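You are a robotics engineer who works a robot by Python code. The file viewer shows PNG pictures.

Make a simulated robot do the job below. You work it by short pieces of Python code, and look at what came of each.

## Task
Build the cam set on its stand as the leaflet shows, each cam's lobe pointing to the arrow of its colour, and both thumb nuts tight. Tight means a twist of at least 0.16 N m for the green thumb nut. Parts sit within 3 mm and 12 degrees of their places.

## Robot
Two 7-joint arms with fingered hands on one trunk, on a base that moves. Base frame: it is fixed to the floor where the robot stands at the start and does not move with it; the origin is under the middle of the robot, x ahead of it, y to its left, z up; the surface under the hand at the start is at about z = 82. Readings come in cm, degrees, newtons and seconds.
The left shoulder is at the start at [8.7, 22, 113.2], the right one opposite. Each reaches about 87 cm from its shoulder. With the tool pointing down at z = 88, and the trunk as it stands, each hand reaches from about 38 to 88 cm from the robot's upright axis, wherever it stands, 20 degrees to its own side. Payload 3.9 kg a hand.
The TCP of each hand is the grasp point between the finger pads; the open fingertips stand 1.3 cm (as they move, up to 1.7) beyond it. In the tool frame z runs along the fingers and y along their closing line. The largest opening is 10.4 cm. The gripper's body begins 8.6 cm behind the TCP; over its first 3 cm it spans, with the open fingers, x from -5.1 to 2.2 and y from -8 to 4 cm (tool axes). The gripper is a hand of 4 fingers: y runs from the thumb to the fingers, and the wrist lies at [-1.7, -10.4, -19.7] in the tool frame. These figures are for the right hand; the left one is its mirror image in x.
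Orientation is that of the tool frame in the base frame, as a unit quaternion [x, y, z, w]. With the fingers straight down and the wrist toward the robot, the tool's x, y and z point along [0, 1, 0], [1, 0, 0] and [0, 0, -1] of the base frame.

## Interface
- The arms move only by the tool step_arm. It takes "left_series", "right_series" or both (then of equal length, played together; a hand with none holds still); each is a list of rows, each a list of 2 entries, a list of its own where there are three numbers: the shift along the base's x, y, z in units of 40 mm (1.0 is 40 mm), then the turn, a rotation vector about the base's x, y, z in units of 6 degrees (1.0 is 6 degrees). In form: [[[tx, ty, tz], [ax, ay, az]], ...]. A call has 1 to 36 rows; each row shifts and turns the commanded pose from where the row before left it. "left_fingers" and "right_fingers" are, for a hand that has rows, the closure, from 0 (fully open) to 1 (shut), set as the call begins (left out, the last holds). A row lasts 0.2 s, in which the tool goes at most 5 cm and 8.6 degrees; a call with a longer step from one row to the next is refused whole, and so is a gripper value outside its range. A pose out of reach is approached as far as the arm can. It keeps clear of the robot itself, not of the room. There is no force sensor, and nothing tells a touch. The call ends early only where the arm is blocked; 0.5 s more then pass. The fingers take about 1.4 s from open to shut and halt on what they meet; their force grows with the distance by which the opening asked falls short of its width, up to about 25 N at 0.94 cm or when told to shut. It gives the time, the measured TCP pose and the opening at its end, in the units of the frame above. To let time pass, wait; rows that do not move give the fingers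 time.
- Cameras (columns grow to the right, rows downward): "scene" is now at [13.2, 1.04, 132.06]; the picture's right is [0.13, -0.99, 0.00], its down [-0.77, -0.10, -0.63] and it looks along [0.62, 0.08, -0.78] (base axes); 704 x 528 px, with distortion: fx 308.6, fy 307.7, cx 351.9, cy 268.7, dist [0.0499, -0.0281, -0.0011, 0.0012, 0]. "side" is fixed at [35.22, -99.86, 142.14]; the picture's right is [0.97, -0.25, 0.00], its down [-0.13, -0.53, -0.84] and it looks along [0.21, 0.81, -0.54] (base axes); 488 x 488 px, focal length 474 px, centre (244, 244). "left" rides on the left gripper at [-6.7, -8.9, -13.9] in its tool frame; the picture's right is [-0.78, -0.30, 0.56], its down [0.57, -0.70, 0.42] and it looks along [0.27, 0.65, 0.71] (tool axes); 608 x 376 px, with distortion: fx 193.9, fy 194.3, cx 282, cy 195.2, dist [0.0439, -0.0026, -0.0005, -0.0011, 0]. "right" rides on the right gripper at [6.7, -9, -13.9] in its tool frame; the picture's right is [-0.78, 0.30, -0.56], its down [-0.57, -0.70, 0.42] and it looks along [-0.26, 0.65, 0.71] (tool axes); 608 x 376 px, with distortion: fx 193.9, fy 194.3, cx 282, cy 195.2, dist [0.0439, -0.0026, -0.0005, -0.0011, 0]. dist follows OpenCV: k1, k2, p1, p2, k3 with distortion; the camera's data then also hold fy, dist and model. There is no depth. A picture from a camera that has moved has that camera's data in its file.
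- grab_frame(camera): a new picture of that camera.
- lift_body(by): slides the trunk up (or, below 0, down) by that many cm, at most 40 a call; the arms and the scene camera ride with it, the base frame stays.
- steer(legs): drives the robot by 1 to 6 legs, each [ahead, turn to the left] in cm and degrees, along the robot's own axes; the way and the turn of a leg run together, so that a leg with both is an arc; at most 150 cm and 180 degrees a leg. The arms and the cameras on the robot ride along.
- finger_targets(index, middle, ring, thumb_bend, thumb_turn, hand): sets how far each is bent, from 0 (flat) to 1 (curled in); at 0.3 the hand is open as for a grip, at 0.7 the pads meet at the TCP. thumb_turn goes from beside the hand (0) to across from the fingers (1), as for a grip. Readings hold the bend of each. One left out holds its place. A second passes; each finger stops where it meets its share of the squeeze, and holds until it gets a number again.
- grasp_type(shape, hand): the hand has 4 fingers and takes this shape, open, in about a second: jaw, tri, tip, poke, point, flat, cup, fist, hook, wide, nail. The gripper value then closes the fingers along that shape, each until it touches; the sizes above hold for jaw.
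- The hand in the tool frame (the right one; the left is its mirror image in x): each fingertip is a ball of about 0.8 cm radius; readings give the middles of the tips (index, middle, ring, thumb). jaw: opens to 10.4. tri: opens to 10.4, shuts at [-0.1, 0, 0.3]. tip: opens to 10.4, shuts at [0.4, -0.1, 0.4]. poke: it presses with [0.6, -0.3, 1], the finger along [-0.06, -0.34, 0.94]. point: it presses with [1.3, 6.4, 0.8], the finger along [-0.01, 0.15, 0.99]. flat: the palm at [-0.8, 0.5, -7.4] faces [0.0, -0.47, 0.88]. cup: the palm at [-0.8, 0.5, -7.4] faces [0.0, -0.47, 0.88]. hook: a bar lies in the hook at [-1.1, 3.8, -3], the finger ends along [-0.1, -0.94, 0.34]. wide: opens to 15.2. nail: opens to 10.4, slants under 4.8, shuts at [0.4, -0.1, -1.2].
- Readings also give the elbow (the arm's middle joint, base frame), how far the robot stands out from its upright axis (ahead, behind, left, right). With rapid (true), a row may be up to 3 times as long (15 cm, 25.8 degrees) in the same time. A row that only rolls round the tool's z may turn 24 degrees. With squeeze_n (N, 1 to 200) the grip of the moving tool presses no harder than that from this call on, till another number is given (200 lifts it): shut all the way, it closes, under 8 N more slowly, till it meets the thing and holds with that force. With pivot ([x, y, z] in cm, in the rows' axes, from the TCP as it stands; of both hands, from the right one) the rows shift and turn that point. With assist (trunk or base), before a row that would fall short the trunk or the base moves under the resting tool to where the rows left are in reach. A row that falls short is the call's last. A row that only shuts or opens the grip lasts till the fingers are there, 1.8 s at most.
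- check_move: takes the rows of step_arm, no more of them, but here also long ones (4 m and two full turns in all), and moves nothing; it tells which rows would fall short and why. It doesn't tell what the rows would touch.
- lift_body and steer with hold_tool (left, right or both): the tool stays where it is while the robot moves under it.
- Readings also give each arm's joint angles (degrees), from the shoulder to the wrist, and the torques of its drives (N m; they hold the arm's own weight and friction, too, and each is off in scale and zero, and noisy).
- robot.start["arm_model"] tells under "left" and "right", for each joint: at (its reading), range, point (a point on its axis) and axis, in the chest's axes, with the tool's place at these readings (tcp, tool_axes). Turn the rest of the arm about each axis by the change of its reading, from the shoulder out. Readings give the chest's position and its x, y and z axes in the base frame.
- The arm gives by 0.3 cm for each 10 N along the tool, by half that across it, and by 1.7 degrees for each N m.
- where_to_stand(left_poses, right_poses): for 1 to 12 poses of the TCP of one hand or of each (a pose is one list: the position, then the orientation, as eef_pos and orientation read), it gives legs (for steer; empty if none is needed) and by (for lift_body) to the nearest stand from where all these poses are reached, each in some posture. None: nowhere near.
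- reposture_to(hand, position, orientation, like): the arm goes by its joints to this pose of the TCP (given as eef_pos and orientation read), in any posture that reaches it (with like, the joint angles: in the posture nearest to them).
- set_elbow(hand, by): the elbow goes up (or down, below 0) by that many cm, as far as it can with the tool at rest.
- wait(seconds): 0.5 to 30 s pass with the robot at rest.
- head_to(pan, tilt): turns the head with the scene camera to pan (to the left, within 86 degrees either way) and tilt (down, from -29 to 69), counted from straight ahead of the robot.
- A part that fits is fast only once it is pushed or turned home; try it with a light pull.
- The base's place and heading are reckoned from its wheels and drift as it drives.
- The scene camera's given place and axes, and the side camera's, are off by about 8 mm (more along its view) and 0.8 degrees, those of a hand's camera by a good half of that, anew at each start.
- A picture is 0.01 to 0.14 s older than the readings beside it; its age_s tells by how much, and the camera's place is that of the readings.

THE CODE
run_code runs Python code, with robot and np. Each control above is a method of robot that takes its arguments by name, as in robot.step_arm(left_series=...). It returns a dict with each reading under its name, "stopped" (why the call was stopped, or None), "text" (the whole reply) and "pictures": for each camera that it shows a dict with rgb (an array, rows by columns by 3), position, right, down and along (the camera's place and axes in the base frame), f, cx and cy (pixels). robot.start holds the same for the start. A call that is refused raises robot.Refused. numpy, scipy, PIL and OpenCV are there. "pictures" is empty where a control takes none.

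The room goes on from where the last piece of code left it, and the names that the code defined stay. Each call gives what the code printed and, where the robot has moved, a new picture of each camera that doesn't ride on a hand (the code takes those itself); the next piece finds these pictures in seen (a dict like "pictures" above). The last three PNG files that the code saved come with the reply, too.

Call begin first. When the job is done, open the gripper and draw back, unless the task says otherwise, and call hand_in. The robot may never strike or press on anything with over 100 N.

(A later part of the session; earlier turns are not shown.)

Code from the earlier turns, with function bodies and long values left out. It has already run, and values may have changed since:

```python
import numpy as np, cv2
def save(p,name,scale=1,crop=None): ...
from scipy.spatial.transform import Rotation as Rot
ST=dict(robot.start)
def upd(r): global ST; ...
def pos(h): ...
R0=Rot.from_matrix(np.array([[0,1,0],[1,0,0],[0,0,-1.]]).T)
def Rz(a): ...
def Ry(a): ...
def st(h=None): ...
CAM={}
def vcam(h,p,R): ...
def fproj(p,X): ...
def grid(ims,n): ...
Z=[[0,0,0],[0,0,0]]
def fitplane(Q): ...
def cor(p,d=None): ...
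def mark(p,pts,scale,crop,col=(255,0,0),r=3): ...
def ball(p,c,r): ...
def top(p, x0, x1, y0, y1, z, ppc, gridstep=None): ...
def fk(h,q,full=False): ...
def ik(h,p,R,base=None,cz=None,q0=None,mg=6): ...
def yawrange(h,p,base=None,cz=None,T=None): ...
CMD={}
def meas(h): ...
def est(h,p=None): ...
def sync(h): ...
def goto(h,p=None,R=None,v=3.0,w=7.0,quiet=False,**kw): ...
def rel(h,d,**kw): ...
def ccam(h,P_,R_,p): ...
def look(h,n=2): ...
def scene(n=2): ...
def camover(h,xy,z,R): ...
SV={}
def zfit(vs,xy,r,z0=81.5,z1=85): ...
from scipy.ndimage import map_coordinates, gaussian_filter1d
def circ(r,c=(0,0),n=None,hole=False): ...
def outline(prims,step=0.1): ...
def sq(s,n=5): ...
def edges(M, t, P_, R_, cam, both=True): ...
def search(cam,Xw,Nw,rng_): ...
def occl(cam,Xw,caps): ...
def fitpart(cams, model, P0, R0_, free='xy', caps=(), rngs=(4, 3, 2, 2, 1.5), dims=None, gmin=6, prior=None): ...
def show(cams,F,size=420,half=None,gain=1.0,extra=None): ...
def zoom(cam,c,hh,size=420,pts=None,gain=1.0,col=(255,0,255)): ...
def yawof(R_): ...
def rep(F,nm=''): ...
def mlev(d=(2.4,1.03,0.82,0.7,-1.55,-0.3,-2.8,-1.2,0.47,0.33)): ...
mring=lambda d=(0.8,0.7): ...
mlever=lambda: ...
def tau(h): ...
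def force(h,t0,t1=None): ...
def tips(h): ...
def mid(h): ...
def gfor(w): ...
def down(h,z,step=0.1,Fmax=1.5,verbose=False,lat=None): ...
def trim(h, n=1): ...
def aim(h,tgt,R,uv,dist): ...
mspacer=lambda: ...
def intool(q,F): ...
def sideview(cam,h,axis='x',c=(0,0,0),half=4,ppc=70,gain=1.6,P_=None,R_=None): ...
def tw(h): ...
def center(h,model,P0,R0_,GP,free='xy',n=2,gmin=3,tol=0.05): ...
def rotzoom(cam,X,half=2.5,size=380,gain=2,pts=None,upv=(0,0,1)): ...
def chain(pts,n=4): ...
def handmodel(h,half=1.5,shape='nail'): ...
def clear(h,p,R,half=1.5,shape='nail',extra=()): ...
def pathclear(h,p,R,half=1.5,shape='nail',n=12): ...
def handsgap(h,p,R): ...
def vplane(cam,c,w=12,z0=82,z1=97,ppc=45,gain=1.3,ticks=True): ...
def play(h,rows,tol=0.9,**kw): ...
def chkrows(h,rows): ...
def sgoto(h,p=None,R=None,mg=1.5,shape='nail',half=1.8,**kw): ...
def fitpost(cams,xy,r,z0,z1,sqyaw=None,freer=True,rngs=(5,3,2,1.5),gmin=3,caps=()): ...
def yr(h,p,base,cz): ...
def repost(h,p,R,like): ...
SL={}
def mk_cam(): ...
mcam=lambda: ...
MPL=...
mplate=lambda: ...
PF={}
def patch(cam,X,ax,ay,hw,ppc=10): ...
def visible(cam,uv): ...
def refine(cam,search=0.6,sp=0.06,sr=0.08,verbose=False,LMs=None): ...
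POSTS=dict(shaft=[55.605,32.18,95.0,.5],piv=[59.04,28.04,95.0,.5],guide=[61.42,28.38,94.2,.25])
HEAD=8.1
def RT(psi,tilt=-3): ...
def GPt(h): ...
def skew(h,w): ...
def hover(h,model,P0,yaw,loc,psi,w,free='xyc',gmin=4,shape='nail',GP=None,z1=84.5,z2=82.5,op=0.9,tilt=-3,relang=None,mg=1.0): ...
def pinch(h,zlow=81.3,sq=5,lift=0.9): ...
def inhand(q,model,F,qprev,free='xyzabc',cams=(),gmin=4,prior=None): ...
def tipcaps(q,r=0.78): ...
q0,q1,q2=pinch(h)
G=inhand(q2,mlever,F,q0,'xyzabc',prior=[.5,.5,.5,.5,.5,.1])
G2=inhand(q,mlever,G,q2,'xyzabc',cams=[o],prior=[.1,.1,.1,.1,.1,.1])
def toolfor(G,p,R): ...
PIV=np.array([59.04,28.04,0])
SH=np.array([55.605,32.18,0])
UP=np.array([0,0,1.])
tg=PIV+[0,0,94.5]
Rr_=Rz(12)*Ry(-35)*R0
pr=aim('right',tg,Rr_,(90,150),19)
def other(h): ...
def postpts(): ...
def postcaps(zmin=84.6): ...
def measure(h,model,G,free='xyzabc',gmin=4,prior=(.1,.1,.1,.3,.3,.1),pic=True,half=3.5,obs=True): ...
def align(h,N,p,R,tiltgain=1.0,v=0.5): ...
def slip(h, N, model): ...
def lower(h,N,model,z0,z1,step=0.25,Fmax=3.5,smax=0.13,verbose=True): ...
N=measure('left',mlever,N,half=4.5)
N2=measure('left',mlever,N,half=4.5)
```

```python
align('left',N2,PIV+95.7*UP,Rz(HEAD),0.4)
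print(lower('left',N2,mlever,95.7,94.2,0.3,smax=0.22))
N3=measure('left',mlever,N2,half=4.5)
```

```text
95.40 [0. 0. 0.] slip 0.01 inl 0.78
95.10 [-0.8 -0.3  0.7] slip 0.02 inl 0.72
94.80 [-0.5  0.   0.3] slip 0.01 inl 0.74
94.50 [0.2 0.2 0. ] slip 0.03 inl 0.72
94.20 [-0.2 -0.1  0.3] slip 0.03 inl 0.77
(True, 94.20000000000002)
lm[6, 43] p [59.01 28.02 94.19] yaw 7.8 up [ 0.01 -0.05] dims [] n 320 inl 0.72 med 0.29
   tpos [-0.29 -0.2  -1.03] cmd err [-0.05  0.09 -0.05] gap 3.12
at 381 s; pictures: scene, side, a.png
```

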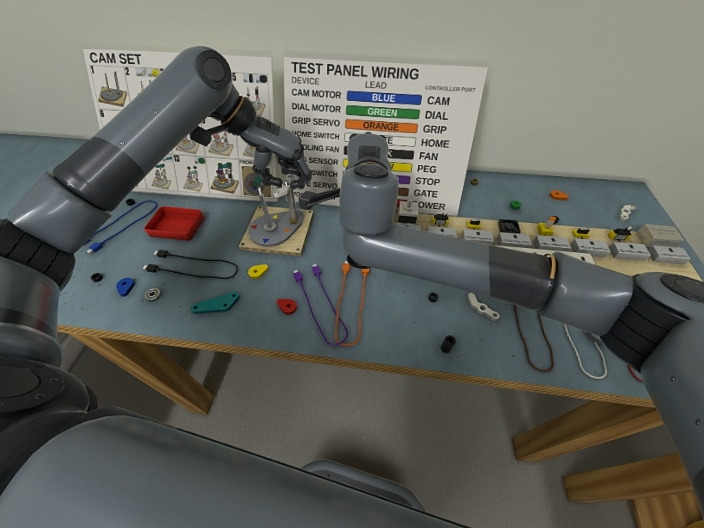

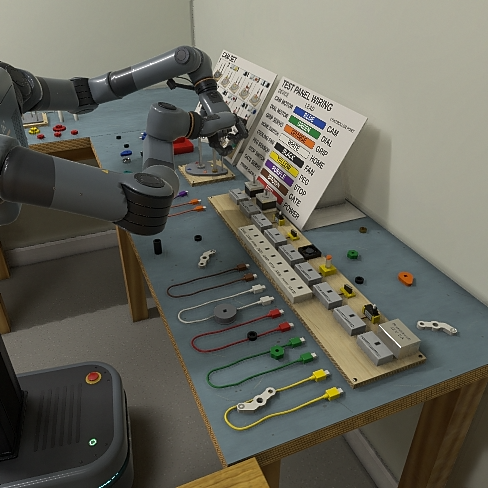

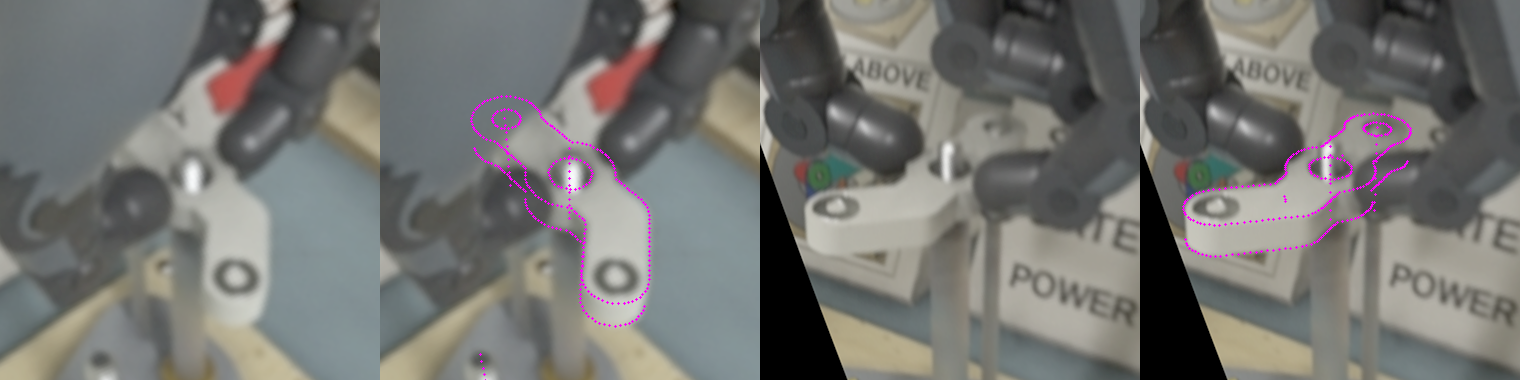

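```python
align('left',N3,PIV+94.15*UP,Rz(HEAD),0.5)
print(lower('left',N3,mlever,94.15,92.4,0.25,Fmax=2.5,smax=0.22))
N4=measure('left',mlever,N3,half=4.5)
```

```text
93.90 [0. 0. 0.] slip 0.10 inl 0.71
93.65 [ 0.4 -0.9 -0.7] slip 0.11 inl 0.71
93.40 [ 0.1 -1.  -0.8] slip 0.13 inl 0.71
93.15 [ 0.3 -0.7 -0.5] slip 0.12 inl 0.65
92.90 [ 2.  -1.4 -1.8] slip 0.08 inl 0.72
92.65 [ 0.5 -0.3 -0.2] slip 0.11 inl 0.70
92.40 [ 0.3 -0.1 -0.3] slip 0.11 inl 0.74
(True, 92.4)
lm[13, 47] p [59.05 28.14 92.41] yaw 10.4 up [-0.01  0.02] dims [] n 255 inl 0.79 med 0.29
   tpos [-0.3  -0.27 -0.98] cmd err [-0.    0.12  0.  ] gap 3.02
at 386 s; pictures: scene, side, a.png
```

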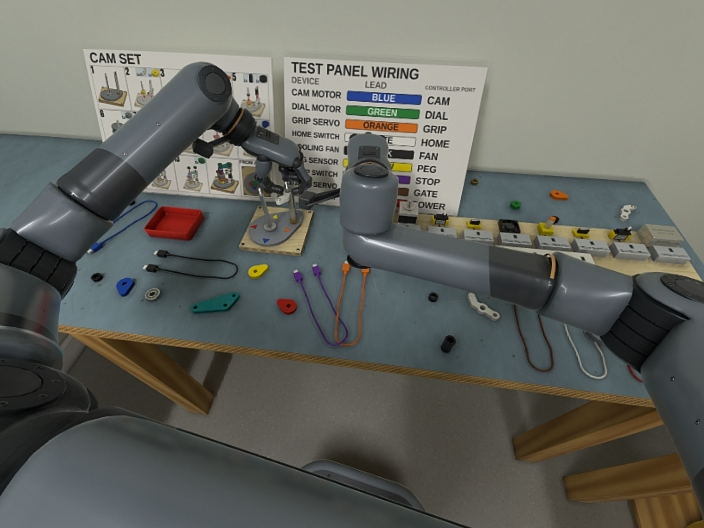

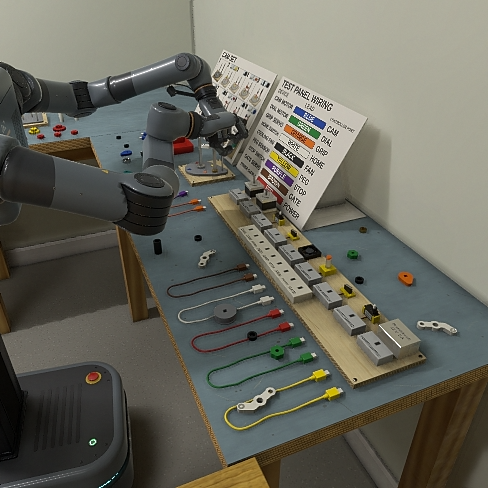

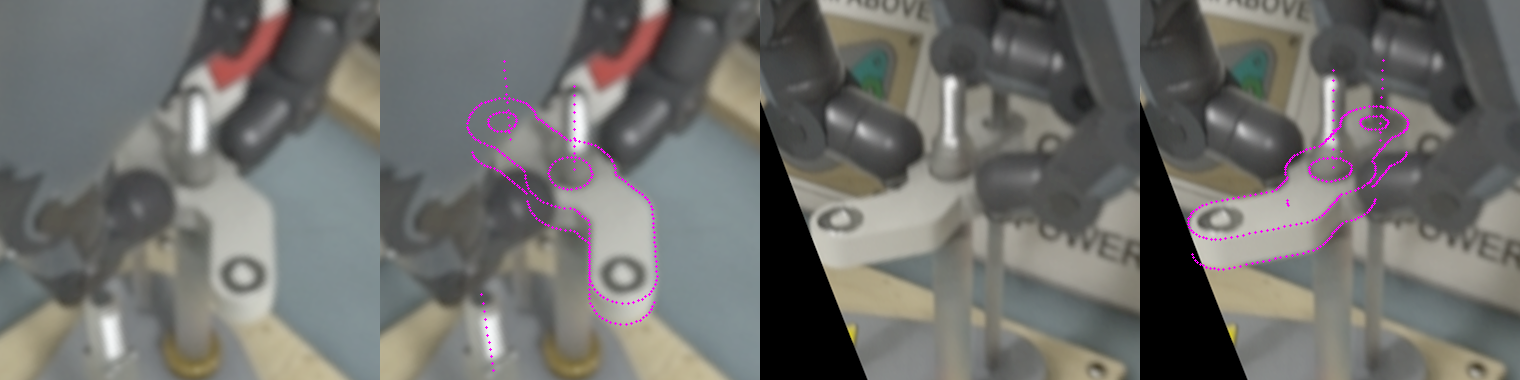

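```python
rel('left',[0,0,0.25]);play('left',[Z],g=0.75);upd(robot.wait(seconds=0.7));print(tw('left'))
rel('left',[0,0,6],v=1)
def standpic(cams,z=88.5,half=7,size=600,name='a.png',pts=None):
    save(grid([rotzoom(c,np.array([58.2,29.8,z]),half,size,1.4,pts=pts) for c in cams],len(cams)),name)
o=refine(look('right',3));q=refine(look('left',3))
F=fitpart([o,q],mlever,PIV+85.35*UP,Rz(HEAD),'xyzc',rngs=(5,3,2,1.5));rep(F)
standpic([o,q])
```

```text
4.27
 p [59.06 28.06 85.37] yaw 11.0 up [0. 0.] dims [] n 432 inl 0.68 med 0.32
at 390 s; pictures: scene, side, a.png
```

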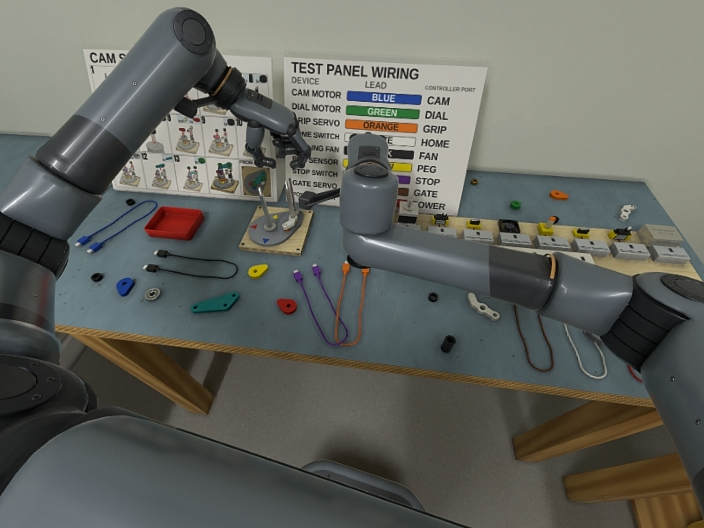

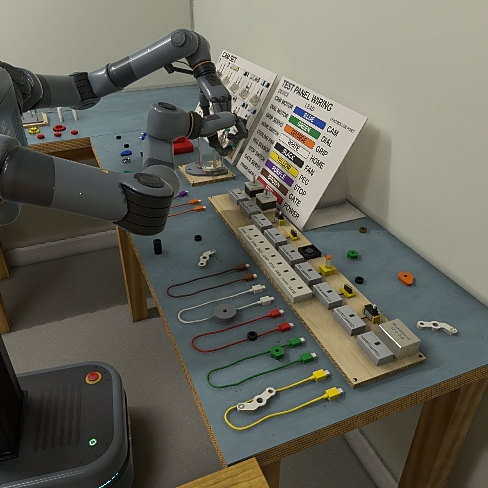

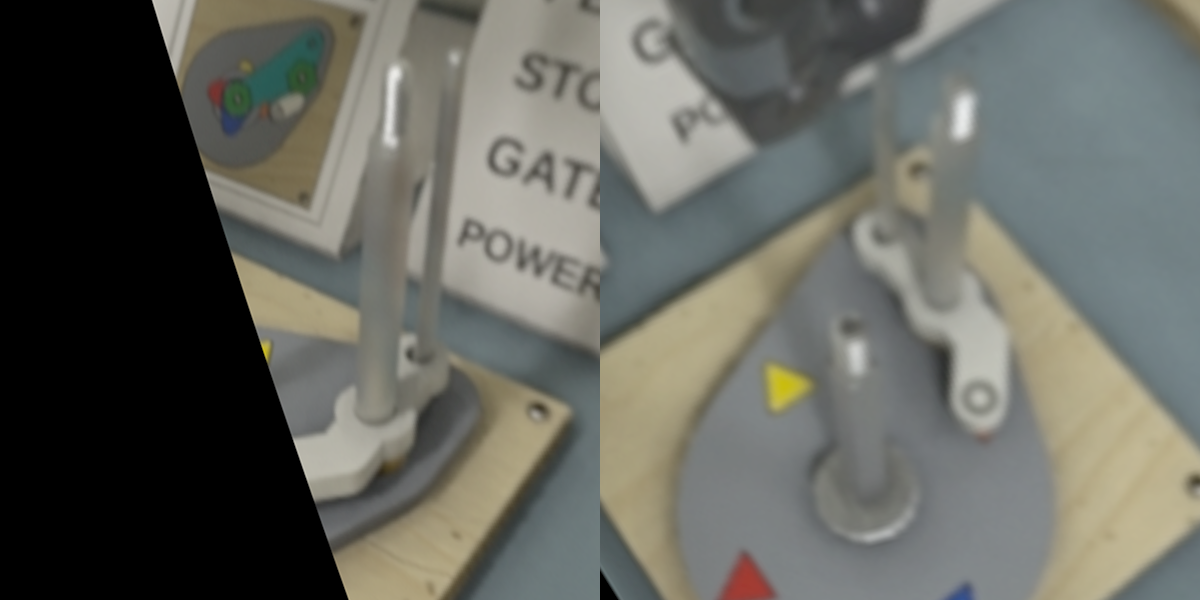

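```python
def maxdepth(h,post,psi,half,mg=0.3,shape='nail',GP=None):
    R=RT(psi);GP=GPt(h)*[1,1,0]+[0,-0.1,-1.1] if GP is None else GP;zz=96
    for z in np.arange(96,84,-0.25):
        p=np.array([*POSTS[post][:2],z])-R.apply(GP);o=clear(h,p,R,half,shape)
        if min(o[k]+(0.25 if k==post else 0) for k in('shaft','piv','guide'))<mg or o['leaf']<1.5: break
        zz=z
    return zz
ps=list(range(-105,136,15));print(' '*14,' '.join('%5d'%p for p in ps))
for h in('left','right'):
    for post,half in(('shaft',2.15),('shaft',1.5),('piv',1.5)):
        print('%-6s%-6s%.0f'%(h,post,half),' '.join('%5.1f'%maxdepth(h,post,p,half) for p in ps))
for psi in (85,95,105): print(psi,ik('left',[55.6,32.2,92],RT(psi),q0=ST['left_joint angles']))
for psi in (63,70,80): print(psi,ik('right',[55.6,32.2,92],RT(psi),q0=ST['right_joint angles']))
```

```text
-105   -90   -75   -60   -45   -30   -15     0    15    30    45    60    75    90   105   120   135
left  shaft 2  93.8  93.5  93.2  93.0  95.5  94.5  88.8  88.8  88.8  88.8  88.8  88.8  88.8  88.8  88.8  94.8  95.8
left  shaft 2  93.8  93.5  93.2  91.0  94.8  94.2  88.8  88.8  88.8  88.8  88.8  88.8  88.8  88.8  88.8  92.8  95.0
left  piv   2  91.0  92.2  93.2  93.2  95.0  93.5  93.2  94.8  95.0  95.0  94.5  93.2  93.8  93.5  93.2  91.0  94.8
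right shaft 2  88.8  88.8  93.5  95.5  94.5  93.2  93.2  94.0  93.5  88.8  88.8  88.8  88.8  88.8  92.5  95.5  95.2
right shaft 2  88.8  88.8  93.5  94.8  94.0  93.2  93.2  94.0  93.5  88.8  88.8  88.8  88.8  88.8  91.8  94.8  94.0
right piv   2  88.8  88.8  91.8  94.8  94.0  94.5  95.0  95.0  94.8  93.2  93.5  93.2  93.2  93.2  93.5  94.8  94.0
85 (array([  74.7 ,   71.82,  -79.04,  113.21,   65.55, -109.  ,  139.99]), np.float64(0.02928323998088435), array([ 27.56,  44.1 , 115.88]))
95 (array([  84.74,   69.56,  -89.49,  108.8 ,   75.6 , -108.18,  149.38]), np.float64(0.009584877951873122), array([ 28.96,  42.43, 118.55]))
105 (array([  89.46,   66.6 ,  -94.18,  103.7 ,   83.68, -108.86,  156.99]), np.float64(0.0010413797629040594), array([ 30.1 ,  40.96, 119.73]))
63 (array([ 91.77,  -0.23, -75.98,  59.46,  76.28, -47.23,  19.17]), np.float64(0.003533032913189295), array([ 35.73, -10.32, 112.4 ]))
70 (array([ 93.79,  -0.77, -76.63,  55.81,  86.99, -45.72,   5.99]), np.float64(0.0030994401189511386), array([ 35.55,  -9.79, 113.25]))
80 (array([ 95.48,  -4.03, -74.5 ,  46.61, 100.52, -48.3 , -15.23]), np.float64(0.003628064600180339), array([ 34.76,  -8.12, 113.66]))
at 390 s; pictures: none, as the robot has not moved
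```

```python
sgoto('right',[56,2,100],None)
h='left'
sgoto(h,[46,28,99],RT(-20));sgoto(h,[44.5,30,90],RT(40))
q,F=hover(h,mcam,[44.28,30.66,82.8],-39,(0,0),40,2.9,relang=69)
q0,q1,q2=pinch(h)
G=inhand(q2,mcam,F,q0,'xyzabc',prior=[.5,.5,8,.5,.5,.1]);rep(G);print(G['tpos'],q2['tips'][[0,3]]);st(h)
save(grid([zoom(x,(288,224),35,480,gain=1.3) for x in(q0,q1)]+show([q2],G,480,35,1.3),3),'a.png')
```

```text
hover p [44.36 30.57 82.8 ] yaw -37.5 up [0. 0.] dims [] n 169 inl 0.55 med 0.38
psi 42.1
Traceback (most recent call last):
  File "code71", line 5, in <module>
    q,F=hover(h,mcam,[44.28,30.66,82.8],-39,(0,0),40,2.9,relang=69)
        ~~~~~^^^^^^^^^^^^^^^^^^^^^^^^^^^^^^^^^^^^^^^^^^^^^^^^^^^^^^
  File "code59", line 13, in hover
    if F['inl']<0.6: save(show([q],F,500,gain=1.7)[0],'a.png');raise RuntimeError('poor fit')
                                                               ^^^^^^^^^^^^^^^^^^^^^^^^^^^^^^
RuntimeError: poor fit
at 398 s; pictures: scene, side, a.png
```

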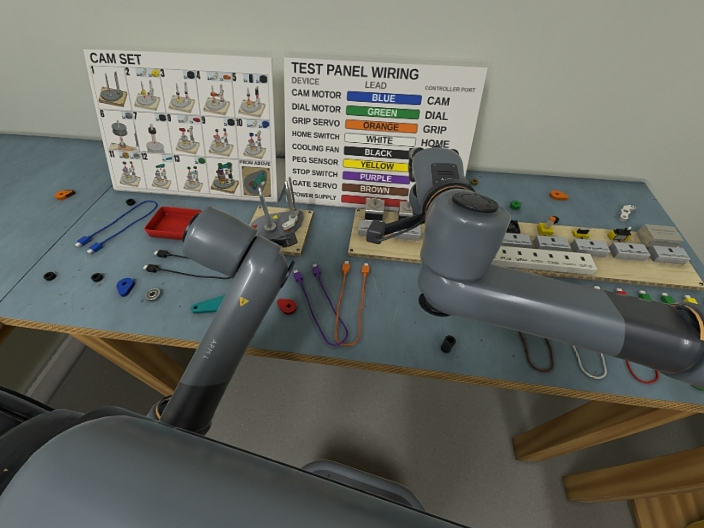

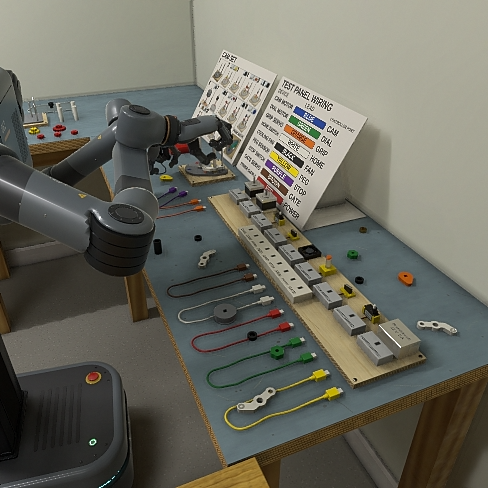

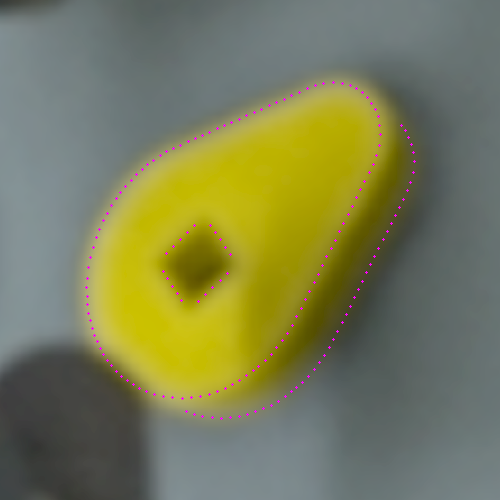

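```python
st('left');q=look('left',3)
def search(cam,Xw,Nw,rng_):
    if cam.get('gk')!=GAM: cam['g']=[255*((cam['rgb'][...,c].astype(float)+2)/255)**GAM/GAM*(0.4**(1-GAM)) for c in range(3)];cam['gk']=GAM
    Tw=Nw; uv=fproj(cam,Xw); t=fproj(cam,Xw+Tw*0.02)-uv; t/=np.linalg.norm(t,axis=1)[:,None]+1e-9; n=np.c_[t[:,1],-t[:,0]]
    s=np.arange(-rng_-0.75,rng_+0.76,0.25); pts=uv[:,None]+s[None,:,None]*n[:,None]
    pr=np.stack([sum(map_coordinates(g,[pts[...,1]+k*t[:,None,1],pts[...,0]+k*t[:,None,0]],order=1,mode='nearest') for k in(-.7,0,.7))/3 for g in cam['g']],-1)
    g=np.linalg.norm(gaussian_filter1d(pr,2.0,axis=1,order=1,mode='nearest'),axis=2)*4
    gw=g*np.exp(-0.5*(s/(rng_*0.8))**2); ok=np.zeros_like(g,bool); ok[:,3:-3]=(g[:,3:-3]>=g[:,2:-4])&(g[:,3:-3]>=g[:,4:-2])
    i=np.argmax(gw*ok,1);k=np.arange(len(i));i=np.clip(i,1,len(s)-2);a,b,c=g[k,i-1],g[k,i],g[k,i+1]
    d=s[i]+0.25*np.clip(0.5*(a-c)/np.minimum(a-2*b+c,-1e-6),-1,1)
    H,W=cam['rgb'].shape[:2]; ins=(uv[:,0]>4)&(uv[:,0]<W-4)&(uv[:,1]>4)&(uv[:,1]<H-4)
    return uv+d[:,None]*n,n,b*ok[k,i]*ins
for GAM in (0.5,1.0,1.5,2.2):
    print(GAM)
    rep(fitpart([q],mcam,[44.28,30.66,82.8],Rz(-39),'xyc',caps=tipcaps(q),gmin=4),'yel')
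    rep(fitpart([SL['yel']],mcam,[44.28,30.66,82.8],Rz(-39),'xyc',gmin=4),'yel top')
    rep(fitpart([SL['red']],mcam,PF['red']['p']*[1,1,0]+82.8*UP,Rz(78),'xyc',gmin=4),'red')
    rep(fitpart([SV['lev2']],mlever,[47.9,-14.26,82.8],Rz(-114),'xyc',gmin=4),'lev')
    rep(fitpart([SL['sp6']],lambda d:(circ(d[0],n=50),0.8,False),[32.3,69.3,82.8],Rz(0),'xy',gmin=3,dims=[0.8]),'sp')
```

```text
left [44.14 31.14 84.49] [0.42 0.91 0.02 0.01] w 3.74 q [-7.4, 13.3, -10.7, 134.7, -19.4, -98.7, 45.5] elb [5.86, 28.65, 83.89]
base [-0.32, 0.23, 0.2] chest [0.0, 0.07, 112.33] t 398.3
0.5
yel p [44.37 30.57 82.8 ] yaw -37.7 up [0. 0.] dims [] n 169 inl 0.51 med 0.46
yel top p [44.38 30.68 82.8 ] yaw -38.9 up [0. 0.] dims [] n 186 inl 0.48 med 0.55
red p [38.56 20.89 82.8 ] yaw 77.0 up [0. 0.] dims [] n 163 inl 0.82 med 0.26
lev p [ 47.92 -14.26  82.8 ] yaw -114.5 up [0. 0.] dims [] n 291 inl 0.62 med 0.37
sp p [32.36 69.3  82.8 ] yaw 0.0 up [0. 0.] dims [0.84] n 50 inl 0.92 med 0.08
1.0
yel p [44.37 30.56 82.8 ] yaw -38.4 up [0. 0.] dims [] n 170 inl 0.71 med 0.28
yel top p [44.33 30.67 82.8 ] yaw -37.9 up [0. 0.] dims [] n 186 inl 0.65 med 0.39
red p [38.55 20.89 82.8 ] yaw 77.1 up [0. 0.] dims [] n 163 inl 0.90 med 0.18
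lev p [ 47.93 -14.25  82.8 ] yaw -114.6 up [0. 0.] dims [] n 291 inl 0.59 med 0.37
sp p [32.36 69.3  82.8 ] yaw 0.0 up [0. 0.] dims [0.86] n 49 inl 0.94 med 0.09
1.5
yel p [44.37 30.55 82.8 ] yaw -39.0 up [0. 0.] dims [] n 142 inl 0.94 med 0.15
yel top p [44.33 30.66 82.8 ] yaw -38.2 up [0. 0.] dims [] n 186 inl 0.71 med 0.21
red p [38.54 20.89 82.8 ] yaw 77.1 up [0. 0.] dims [] n 163 inl 0.91 med 0.22
lev p [ 47.94 -14.25  82.8 ] yaw -114.6 up [0. 0.] dims [] n 291 inl 0.48 med 0.53
sp p [32.36 69.3  82.8 ] yaw 0.0 up [0. 0.] dims [0.87] n 49 inl 0.94 med 0.09
2.2
yel p [44.36 30.56 82.8 ] yaw -38.9 up [0. 0.] dims [] n 136 inl 0.93 med 0.11
yel top p [44.33 30.66 82.8 ] yaw -38.8 up [0. 0.] dims [] n 186 inl 0.70 med 0.12
red p [38.54 20.9  82.8 ] yaw 77.1 up [0. 0.] dims [] n 163 inl 0.84 med 0.24
lev p [ 47.95 -14.27  82.8 ] yaw -114.6 up [0. 0.] dims [] n 291 inl 0.39 med 0.83
sp p [32.36 69.3  82.8 ] yaw 0.0 up [0. 0.] dims [0.9] n 45 inl 0.91 med 0.08
at 398 s; pictures: none, as the robot has not moved
```

```python
def search(cam,Xw,Nw,rng_):
    if cam.get('gk')!='lin': cam['g']=[((cam['rgb'][...,c].astype(float)+2)/255)**2.2 for c in range(3)];cam['gk']='lin'
    uv=fproj(cam,Xw); t=fproj(cam,Xw+Nw*0.02)-uv; t/=np.linalg.norm(t,axis=1)[:,None]+1e-9; n=np.c_[t[:,1],-t[:,0]]
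    s=np.arange(-rng_-0.75,rng_+0.76,0.25); pts=uv[:,None]+s[None,:,None]*n[:,None]
    pr=np.stack([sum(map_coordinates(g,[pts[...,1]+k*t[:,None,1],pts[...,0]+k*t[:,None,0]],order=1,mode='nearest') for k in(-.7,0,.7))/3 for g in cam['g']],-1)
    g=np.linalg.norm(gaussian_filter1d(pr,2.0,axis=1,order=1,mode='nearest'),axis=2)*4
    sc=255/2.2/(pr.mean(2)+1e-4)**0.545
    gw=g*sc*np.exp(-0.5*(s/(rng_*0.8))**2); ok=np.zeros_like(g,bool); ok[:,3:-3]=(g[:,3:-3]>=g[:,2:-4])&(g[:,3:-3]>=g[:,4:-2])
    i=np.argmax(gw*ok,1);k=np.arange(len(i));i=np.clip(i,1,len(s)-2);a,b,c=g[k,i-1],g[k,i],g[k,i+1]
    d=s[i]+0.25*np.clip(0.5*(a-c)/np.minimum(a-2*b+c,-1e-9),-1,1)
    H,W=cam['rgb'].shape[:2]; ins=(uv[:,0]>4)&(uv[:,0]<W-4)&(uv[:,1]>4)&(uv[:,1]<H-4)
    return uv+d[:,None]*n,n,b*sc[k,i]*ok[k,i]*ins
def offs(cam,model,P0,yaw):
    M,t,b=model();hole=M[:,4]>0
    def m2(d):
        M2=M.copy();M2[:,:2]+=M[:,2:4]*np.where(hole,d[1],d[0])[:,None];return M2,t,b
    F=fitpart([cam],m2,P0,Rz(yaw),'xyc',dims=(0,0),gmin=4);rep(F);print('  ',F['dims'].round(3).tolist());return F
np.set_printoptions(precision=3)
Fl=offs(SV['lev2'],mlever,[47.92,-14.26,82.8],-114.5);offs(SL['yel'],mcam,[44.33,30.66,82.8],-39);offs(SL['red'],mcam,[38.54,20.9,82.8],77);offs(SL['teal'],mplate,[35.41,32.33,82.6],-10.9)
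np.set_printoptions(precision=2)
save(show([SV['lev2']],Fl,700)[0],'a.png')
r=upd(robot.set_elbow(hand='left',by=25));st('left');print(pos('left')-CMD['left'][0])
```

```text
p [ 47.93 -14.24  82.8 ] yaw -114.4 up [0. 0.] dims [-0.066 -0.026] n 292 inl 0.74 med 0.22
   [-0.066, -0.026]
 p [44.33 30.66 82.8 ] yaw -38.7 up [0. 0.] dims [-0.006 -0.013] n 186 inl 0.70 med 0.12
   [-0.006, -0.013]
 p [38.53 20.89 82.8 ] yaw 77.2 up [0. 0.] dims [-0.008 -0.019] n 163 inl 0.86 med 0.22
   [-0.008, -0.019]
 p [35.4  32.31 82.6 ] yaw -10.9 up [0. 0.] dims [ 0.01  -0.017] n 320 inl 0.91 med 0.11
   [0.01, -0.017]
left [44.14 31.15 84.4 ] [0.42 0.91 0.03 0.01] w 3.74 q [6.9, 84.9, -35.9, 143.5, 23.5, -86.9, 106.2] elb [11.08, 50.47, 108.62]
base [-0.32, 0.23, 0.2] chest [-0.05, 0.04, 112.46] t 400.5
[-0.01  0.01 -0.1 ]
at 400 s; pictures: scene, side, a.png
```

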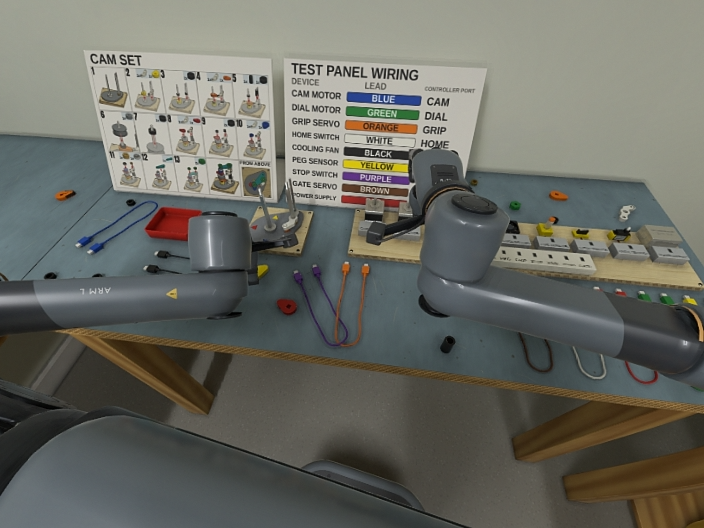

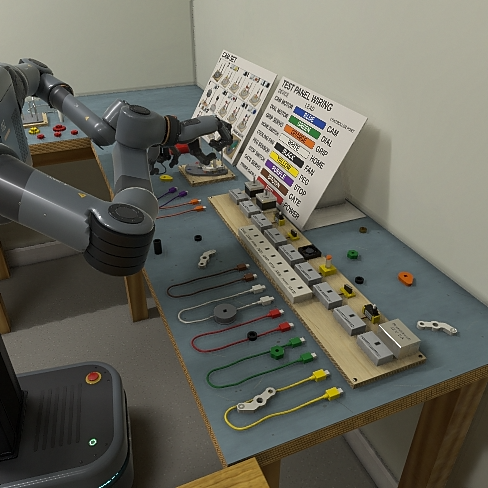

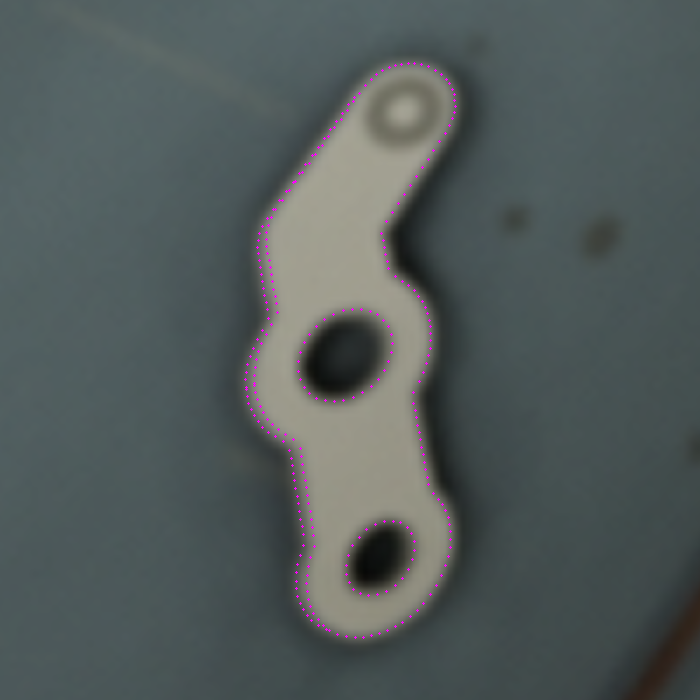

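```python
MLEV=mlev((2.4,1.0,0.8,0.65,-1.6,0,-2.8,1.2,0.525,0.375))
MCAM=(np.vstack([outline([[(0,0,1.45),(1.9,0,0.7)]]),sq(0.77)]),0.8,True)
MSP=(circ(0.89,n=50),0.8,False);MPL=(MPL[0],0.6,True)
def trunk(by):
    upd(robot.lift_body(by=by,hold_tool='both'));sync('left');sync('right');st()
rel('left',[0,0,2]);trunk(7)
h='left'
q,F=hover(h,mcam,[44.34,30.62,82.8],-39,(0,0),40,2.9,relang=69)
q0,q1,q2=pinch(h)
G=inhand(q2,mcam,F,q0,'xyzabc',prior=[.5,.5,8,.5,.5,.1]);rep(G);print(G['tpos'],q2['tips'][[0,3]]);st(h)
save(grid([zoom(x,(288,224),35,480,gain=1.3) for x in(q0,q1)]+show([q2],G,480,35,1.3),3),'a.png')
```

```text
left [44.27 31.1  86.42] [0.42 0.91 0.02 0.01] w 3.74 q [-1.9, 69.5, -33.2, 137.0, 10.5, -87.9, 97.6] elb [8.93, 48.8, 107.47]
right [56.02  2.1  99.97] [0.6  0.74 0.23 0.19] w 2.61 q [53.0, 46.1, -75.4, 122.9, -11.5, -73.9, 89.7] elb [30.53, -37.48, 108.41]
base [-0.32, 0.23, 0.2] chest [0.01, 0.03, 119.04] t 402.8
hover p [44.39 30.59 82.8 ] yaw -39.0 up [0. 0.] dims [] n 163 inl 0.93 med 0.14
psi 40.6
centred [ 0.03  0.05 -0.  ] p [44.28 30.54 82.8 ] yaw -38.8 up [0. 0.] dims [] n 163 inl 0.93 med 0.15
touch [-1.7  0.8  6.8] z 81.59
tip gap 3.98 3.98
 p [44.23 30.53 83.17] yaw -37.8 up [ 0.01 -0.03] dims [] n 136 inl 0.97 med 0.12
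[-0.32 -0.13 -0.97] [[-0.97  1.7  -1.11]
 [-0.07 -2.17 -1.35]]
left [44.1  30.79 82.29] [0.42 0.91 0.02 0.01] w 2.23 q [-1.5, 65.2, -38.8, 130.9, 4.8, -85.0, 99.3] elb [8.83, 47.94, 105.34]
base [-0.32, 0.23, 0.2] chest [-0.04, 0.05, 119.17] t 411.6
at 412 s; pictures: scene, side, a.png
```

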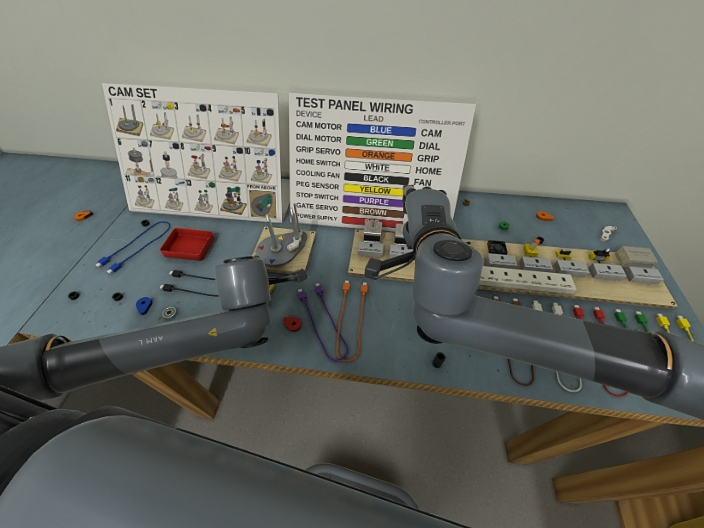

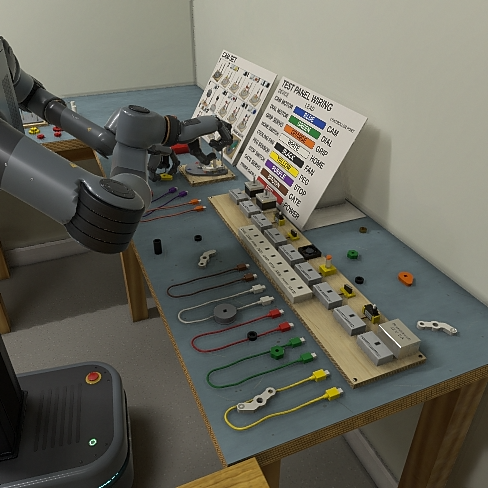

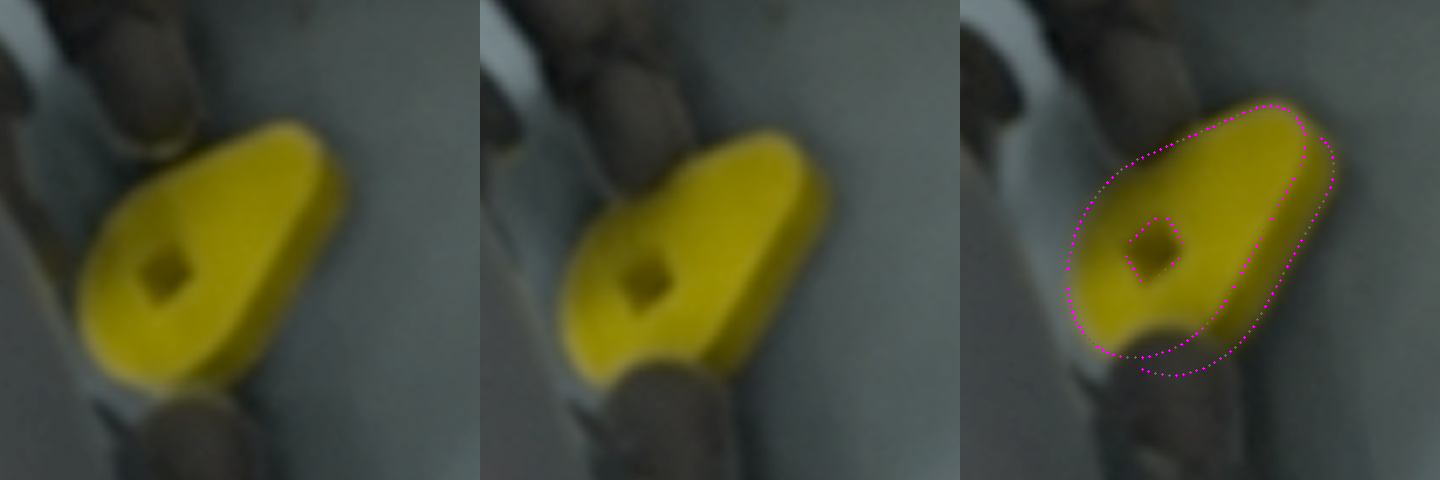

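```python
def armpts(h,q=None):
    q=ST[h+'_joint angles'] if q is None else q
    P_,R_,Js=fk(h,q,True);A=np.array(ST['chest axes']).T;c=np.array(ST['chest position'])
    E=A@Js[3][0]+c;W=A@Js[5][0]+c;return np.array([[*(E+(W-E)*s),6.5-1.5*s] for s in np.linspace(0,1,9)])
def worldhand(h,p,R,half=2):
    S=handmodel(h,half);return np.c_[np.array(p)+R.apply(S[:,:3]),S[:,3]]
def gapS(A,B): return (np.linalg.norm(A[:,None,:3]-B[None,:,:3],axis=2)-A[:,3:]-B[:,3]).min()
def findobs(g,tg,drop=6,verbose=True):
    h=other(g);s=1 if g=='right' else -1;H=worldhand(h,*CMD[h]);B=np.vstack([H,armpts(h)]);B=np.vstack([B,B-[0,0,drop,0]]);out=[]
    ring=np.array(tg)+np.array([[1.3*np.cos(a),1.3*np.sin(a),z] for a in np.arange(0,6.2,.785) for z in(0,-.8)])
    own=CMD[h][0]+CMD[h][1].apply(CAM[h][0])-tg;own/=np.linalg.norm(own)
    for y in range(-20,70,10):
        for pi in(-35,-25):
            for d in(18,21,25):
                R=Rz(s*y+OBSY)*Ry(pi)*R0;p=aim(g,tg,R,(120,150) if g=='right' else (450,150),d);o=clear(g,p,R)
                if min(v for k,v in o.items() if k!='low')<4 or o['low']<89: continue
                q,e,el=ik(g,p,R,q0=ST[g+'_joint angles'])
                if e>0.1 or abs(q[5])<20: continue
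                gp=gapS(np.vstack([worldhand(g,p,R),armpts(g,q)]),B)
                if gp<3.5: continue
                cam=vcam(g,p,R);vis=1-occl(cam,ring,[(x[:3],x[3]) for x in H]).mean();dv=cam['position']-tg;an=np.degrees(np.arccos(own@dv/np.linalg.norm(dv)))
                out.append((vis*2-d*0.03+min(an,60)/60+min(gp,6)*.05-pi*0.004,p,R,(y,pi,d,round(vis,2),round(an),round(gp,1))))
    out.sort(key=lambda t:-t[0])
    if verbose: print([o[3] for o in out[:3]])
    return out[0][1:3] if out else None
OBSY=0
pt,Rt=toolfor(G,SH+96.9*UP,Rz(HEAD));print(pt,(Rt*R0.inv()).as_euler('ZYX',degrees=True))
rel(h,[0,0,5],v=1.5);sgoto(h,[47,31,97],RT(65),v=1.5,w=5);sgoto(h,pt+[0,0,1.5],Rt,v=1.5,w=5,mg=.5);sgoto(h,pt,Rt,v=1,mg=0.3);st(h)
ob=findobs('right',SH+95.5*UP);print(ob[0],vcam('right',*ob)['position'])
```

```text
[55.33 32.36 95.92] [86.82 -1.89 -1.85]
left [55.31 32.39 95.91] [0.03 1.   0.01 0.02] w 2.23 q [57.6, 69.2, -63.8, 113.6, 56.1, -112.5, 139.6] elb [26.56, 45.09, 117.34]
base [-0.32, 0.23, 0.2] chest [-0.02, 0.05, 119.12] t 417.2
[]
Traceback (most recent call last):
  File "code75", line 30, in <module>
    ob=findobs('right',SH+95.5*UP);print(ob[0],vcam('right',*ob)['position'])
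                                         ~~^^^
TypeError: 'NoneType' object is not subscriptable
at 417 s; pictures: scene, side
```

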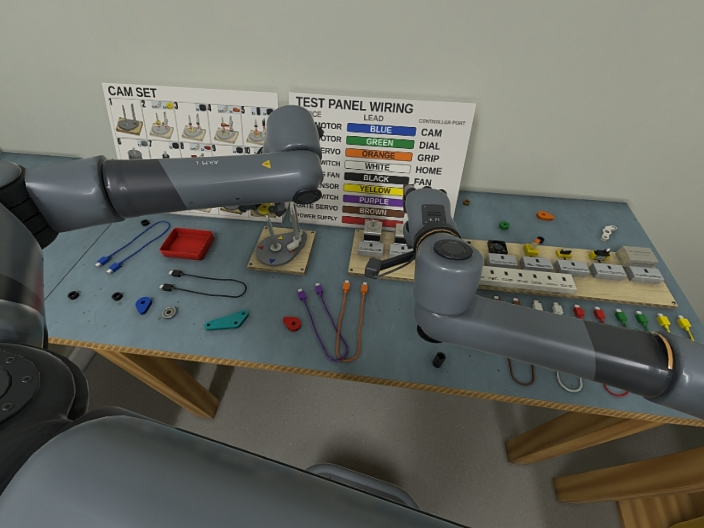

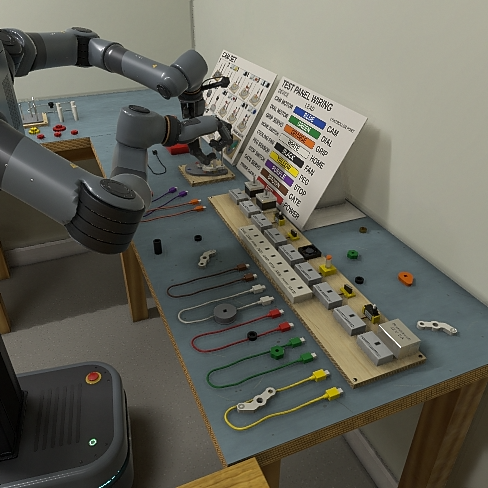

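```python
def measure(h,model,G,free='xyzabc',gmin=4,prior=(.1,.1,.1,.3,.3,.1),pic=True,half=3.5,obs=True,sc=False,caps=None):
    q=refine(look(h,3));cams=[q]
    P0=q['tp']+q['tR'].apply(G['tpos']);Rp=q['tR']*G['tR']
    if obs:
        o=look(other(h),3)
        if visible(o,fproj(o,P0)): cams.append(refine(o))
    if sc: cams.append(refine(scene(3)))
    N=fitpart(cams,model,P0,Rp,free,caps=tipcaps(q)+(postcaps() if caps is None else caps),gmin=gmin,rngs=(4,3,2,1.5),prior=prior[:len(free)] if len(prior)!=len(free) else prior)
    N['tpos']=q['tR'].inv().apply(N['p']-q['tp']);N['tR']=q['tR'].inv()*N['R'];N['q']=q;N['cams']=cams
    rep(N,'lm%s'%[c['nlm'] for c in cams]);print('   tpos',N['tpos'],'cmd err',q['tp']-CMD[h][0],'gap',tw(h))
    if pic:
        ims=[];sz=380 if len(cams)<3 else 255
        for cam in cams:
            X,_=edges(N['M'],N['t'],N['p'],N['R'],cam);Xw=np.vstack([N['p']+N['R'].apply(X),postpts()]);ims+=[rotzoom(cam,N['p']-UP*.6,half,sz,1.5),rotzoom(cam,N['p']-UP*.6,half,sz,1.5,pts=Xw)]
        save(grid(ims,len(ims)),'a.png')
    return N
sgoto('right',[56,8,96],Rz(25)*Ry(-35)*R0,v=2);print(gapS(np.vstack([worldhand('right',*CMD['right']),armpts('right')]),np.vstack([worldhand('left',*CMD['left']),armpts('left')])-[0,0,7,0]))
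N=measure('left',mcam,G,sc=True,half=3)
```

```text
7.341735954219326
lm[39, 90, 62] p [55.66 32.24 96.88] yaw 7.5 up [-0.    0.02] dims [] n 321 inl 0.80 med 0.13
   tpos [-0.35 -0.17 -1.04] cmd err [ 0.02  0.09 -0.08] gap 3.93
at 419 s; pictures: scene, side, a.png
```

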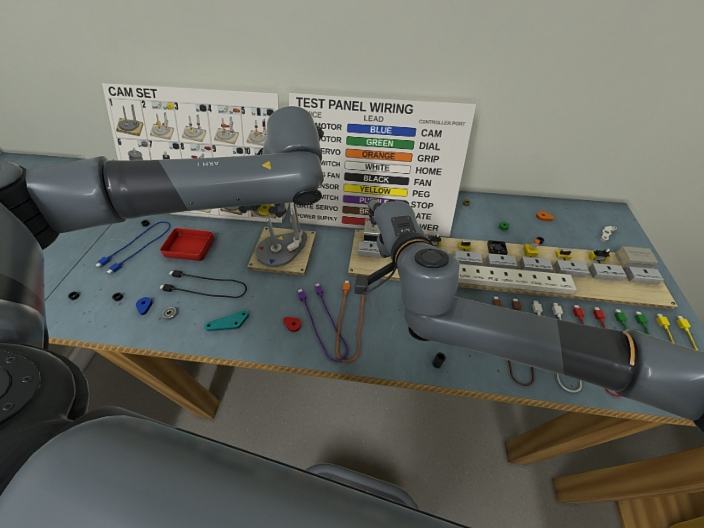

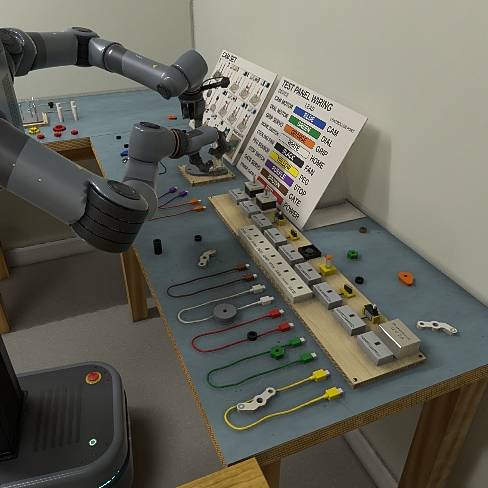

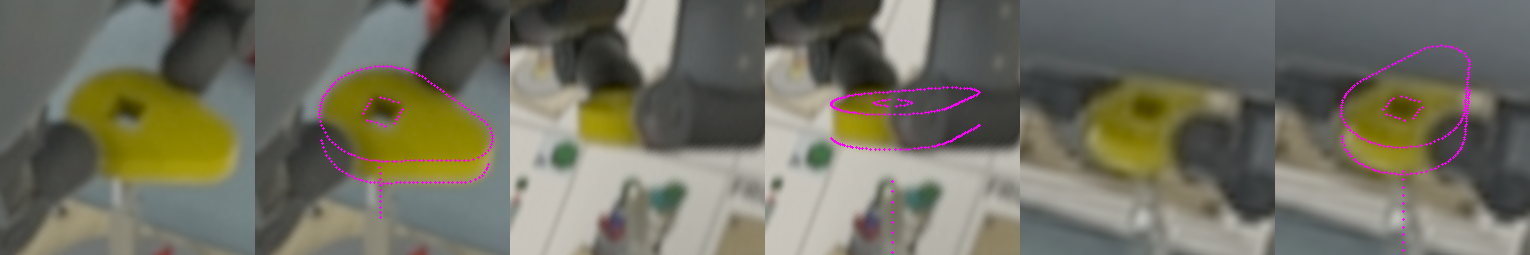

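```python
align('left',N,SH+96.0*UP,Rz(HEAD),0.5)
N=measure('left',mcam,N,sc=True,half=3,pic=False)
align('left',N,SH+95.85*UP,Rz(HEAD),0.5)
print(lower('left',N,mcam,95.85,94.35,0.3,smax=0.15))
N=measure('left',mcam,N,sc=True,half=3)
```

```text
lm[38, 87, 61] p [55.62 32.1  95.99] yaw 7.4 up [-0.01  0.01] dims [] n 304 inl 0.85 med 0.13
   tpos [-0.36 -0.18 -1.06] cmd err [ 0.04  0.02 -0.12] gap 3.93
95.55 [0. 0. 0.] slip 0.01 inl 0.96
95.25 [ 1.  -0.2 -0.9] slip 0.01 inl 0.99
94.95 [-0.6  0.3  0.8] slip 0.02 inl 0.97
94.65 [-0.5  0.7  0.3] slip 0.01 inl 0.88
94.35 [-0.9 -0.1  1.5] slip 0.02 inl 0.88
(True, 94.35000000000001)
lm[37, 82, 64] p [55.55 32.25 94.41] yaw 8.1 up [-0.03  0.  ] dims [] n 269 inl 0.83 med 0.12
   tpos [-0.37 -0.2  -1.08] cmd err [-0.03  0.11 -0.08] gap 3.93
at 423 s; pictures: scene, side, a.png
```

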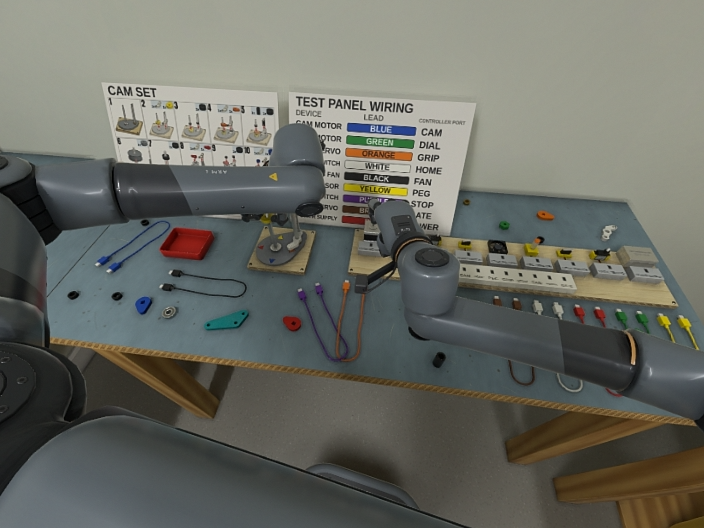

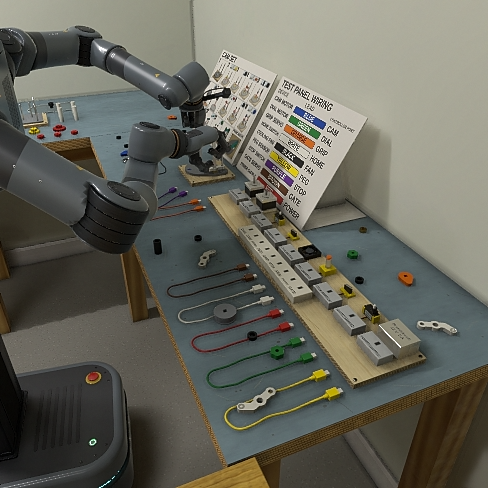

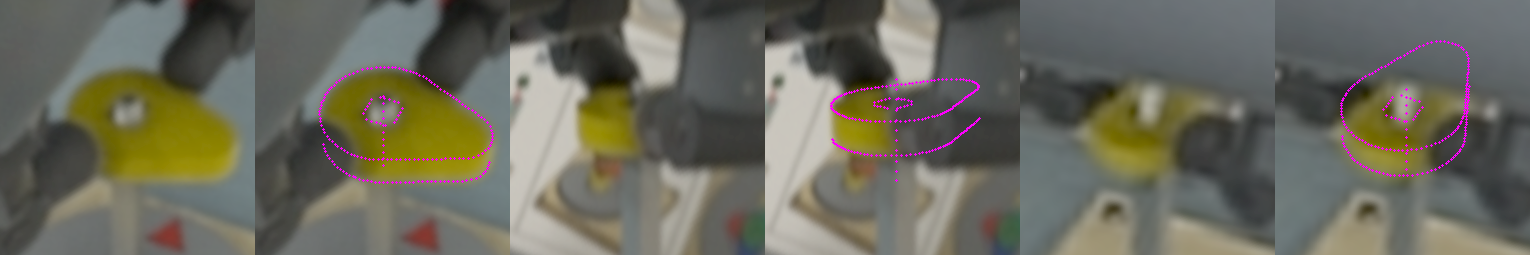

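```python
align('left',N,(SH+94.35*UP)*0.7+N['p']*0.3,Rz(HEAD),0.5)
ok,z=lower('left',N,mcam,94.35,92.6,0.2,smax=0.15);print(ok,z)
if ok: ok,z=lower('left',N,mcam,z,89.4,0.5,smax=0.18)
N2=measure('left',mcam,N,sc=True,half=3)
```

```text
94.15 [0. 0. 0.] slip 0.00 inl 0.93
93.95 [-0.3  0.3  1.2] slip 0.03 inl 0.89
93.75 [0.9 0.4 0.8] slip 0.08 inl 0.79
93.55 [ 0.9 -0.1  0.4] slip 0.04 inl 0.94
93.35 [ 1.1 -0.1  1.3] slip 0.09 inl 0.89
93.15 [ 2.8 -0.1  0.7] slip 0.05 inl 0.91
92.95 [ 2.3 -0.6  1. ] slip 0.05 inl 0.96
92.75 [ 2.4 -0.6  0.6] slip 0.06 inl 0.97
92.60 [ 1.  -0.3  0.6] slip 0.04 inl 0.95
True 92.6
92.10 [0. 0. 0.] slip 0.06 inl 0.98
91.60 [-0.9  0.2 -0.4] slip 0.04 inl 0.98
91.10 [-0.3 -0.4 -1.4] slip 0.03 inl 0.92
90.60 [-1.3 -0.5  0. ] slip 0.05 inl 0.93
90.10 [-0.7 -0.7  0.3] slip 0.07 inl 0.92
89.60 [-0.6 -0.  -0.4] slip 0.05 inl 0.91
89.40 [-1.4 -1.   0.7] slip 0.05 inl 0.92
lm[24, 68, 78] p [55.59 32.19 89.36] yaw 9.3 up [-0.02  0.03] dims [] n 213 inl 0.89 med 0.12
   tpos [-0.38 -0.15 -0.99] cmd err [-0.05  0.04 -0.05] gap 4.11
at 432 s; pictures: scene, side, a.png
```

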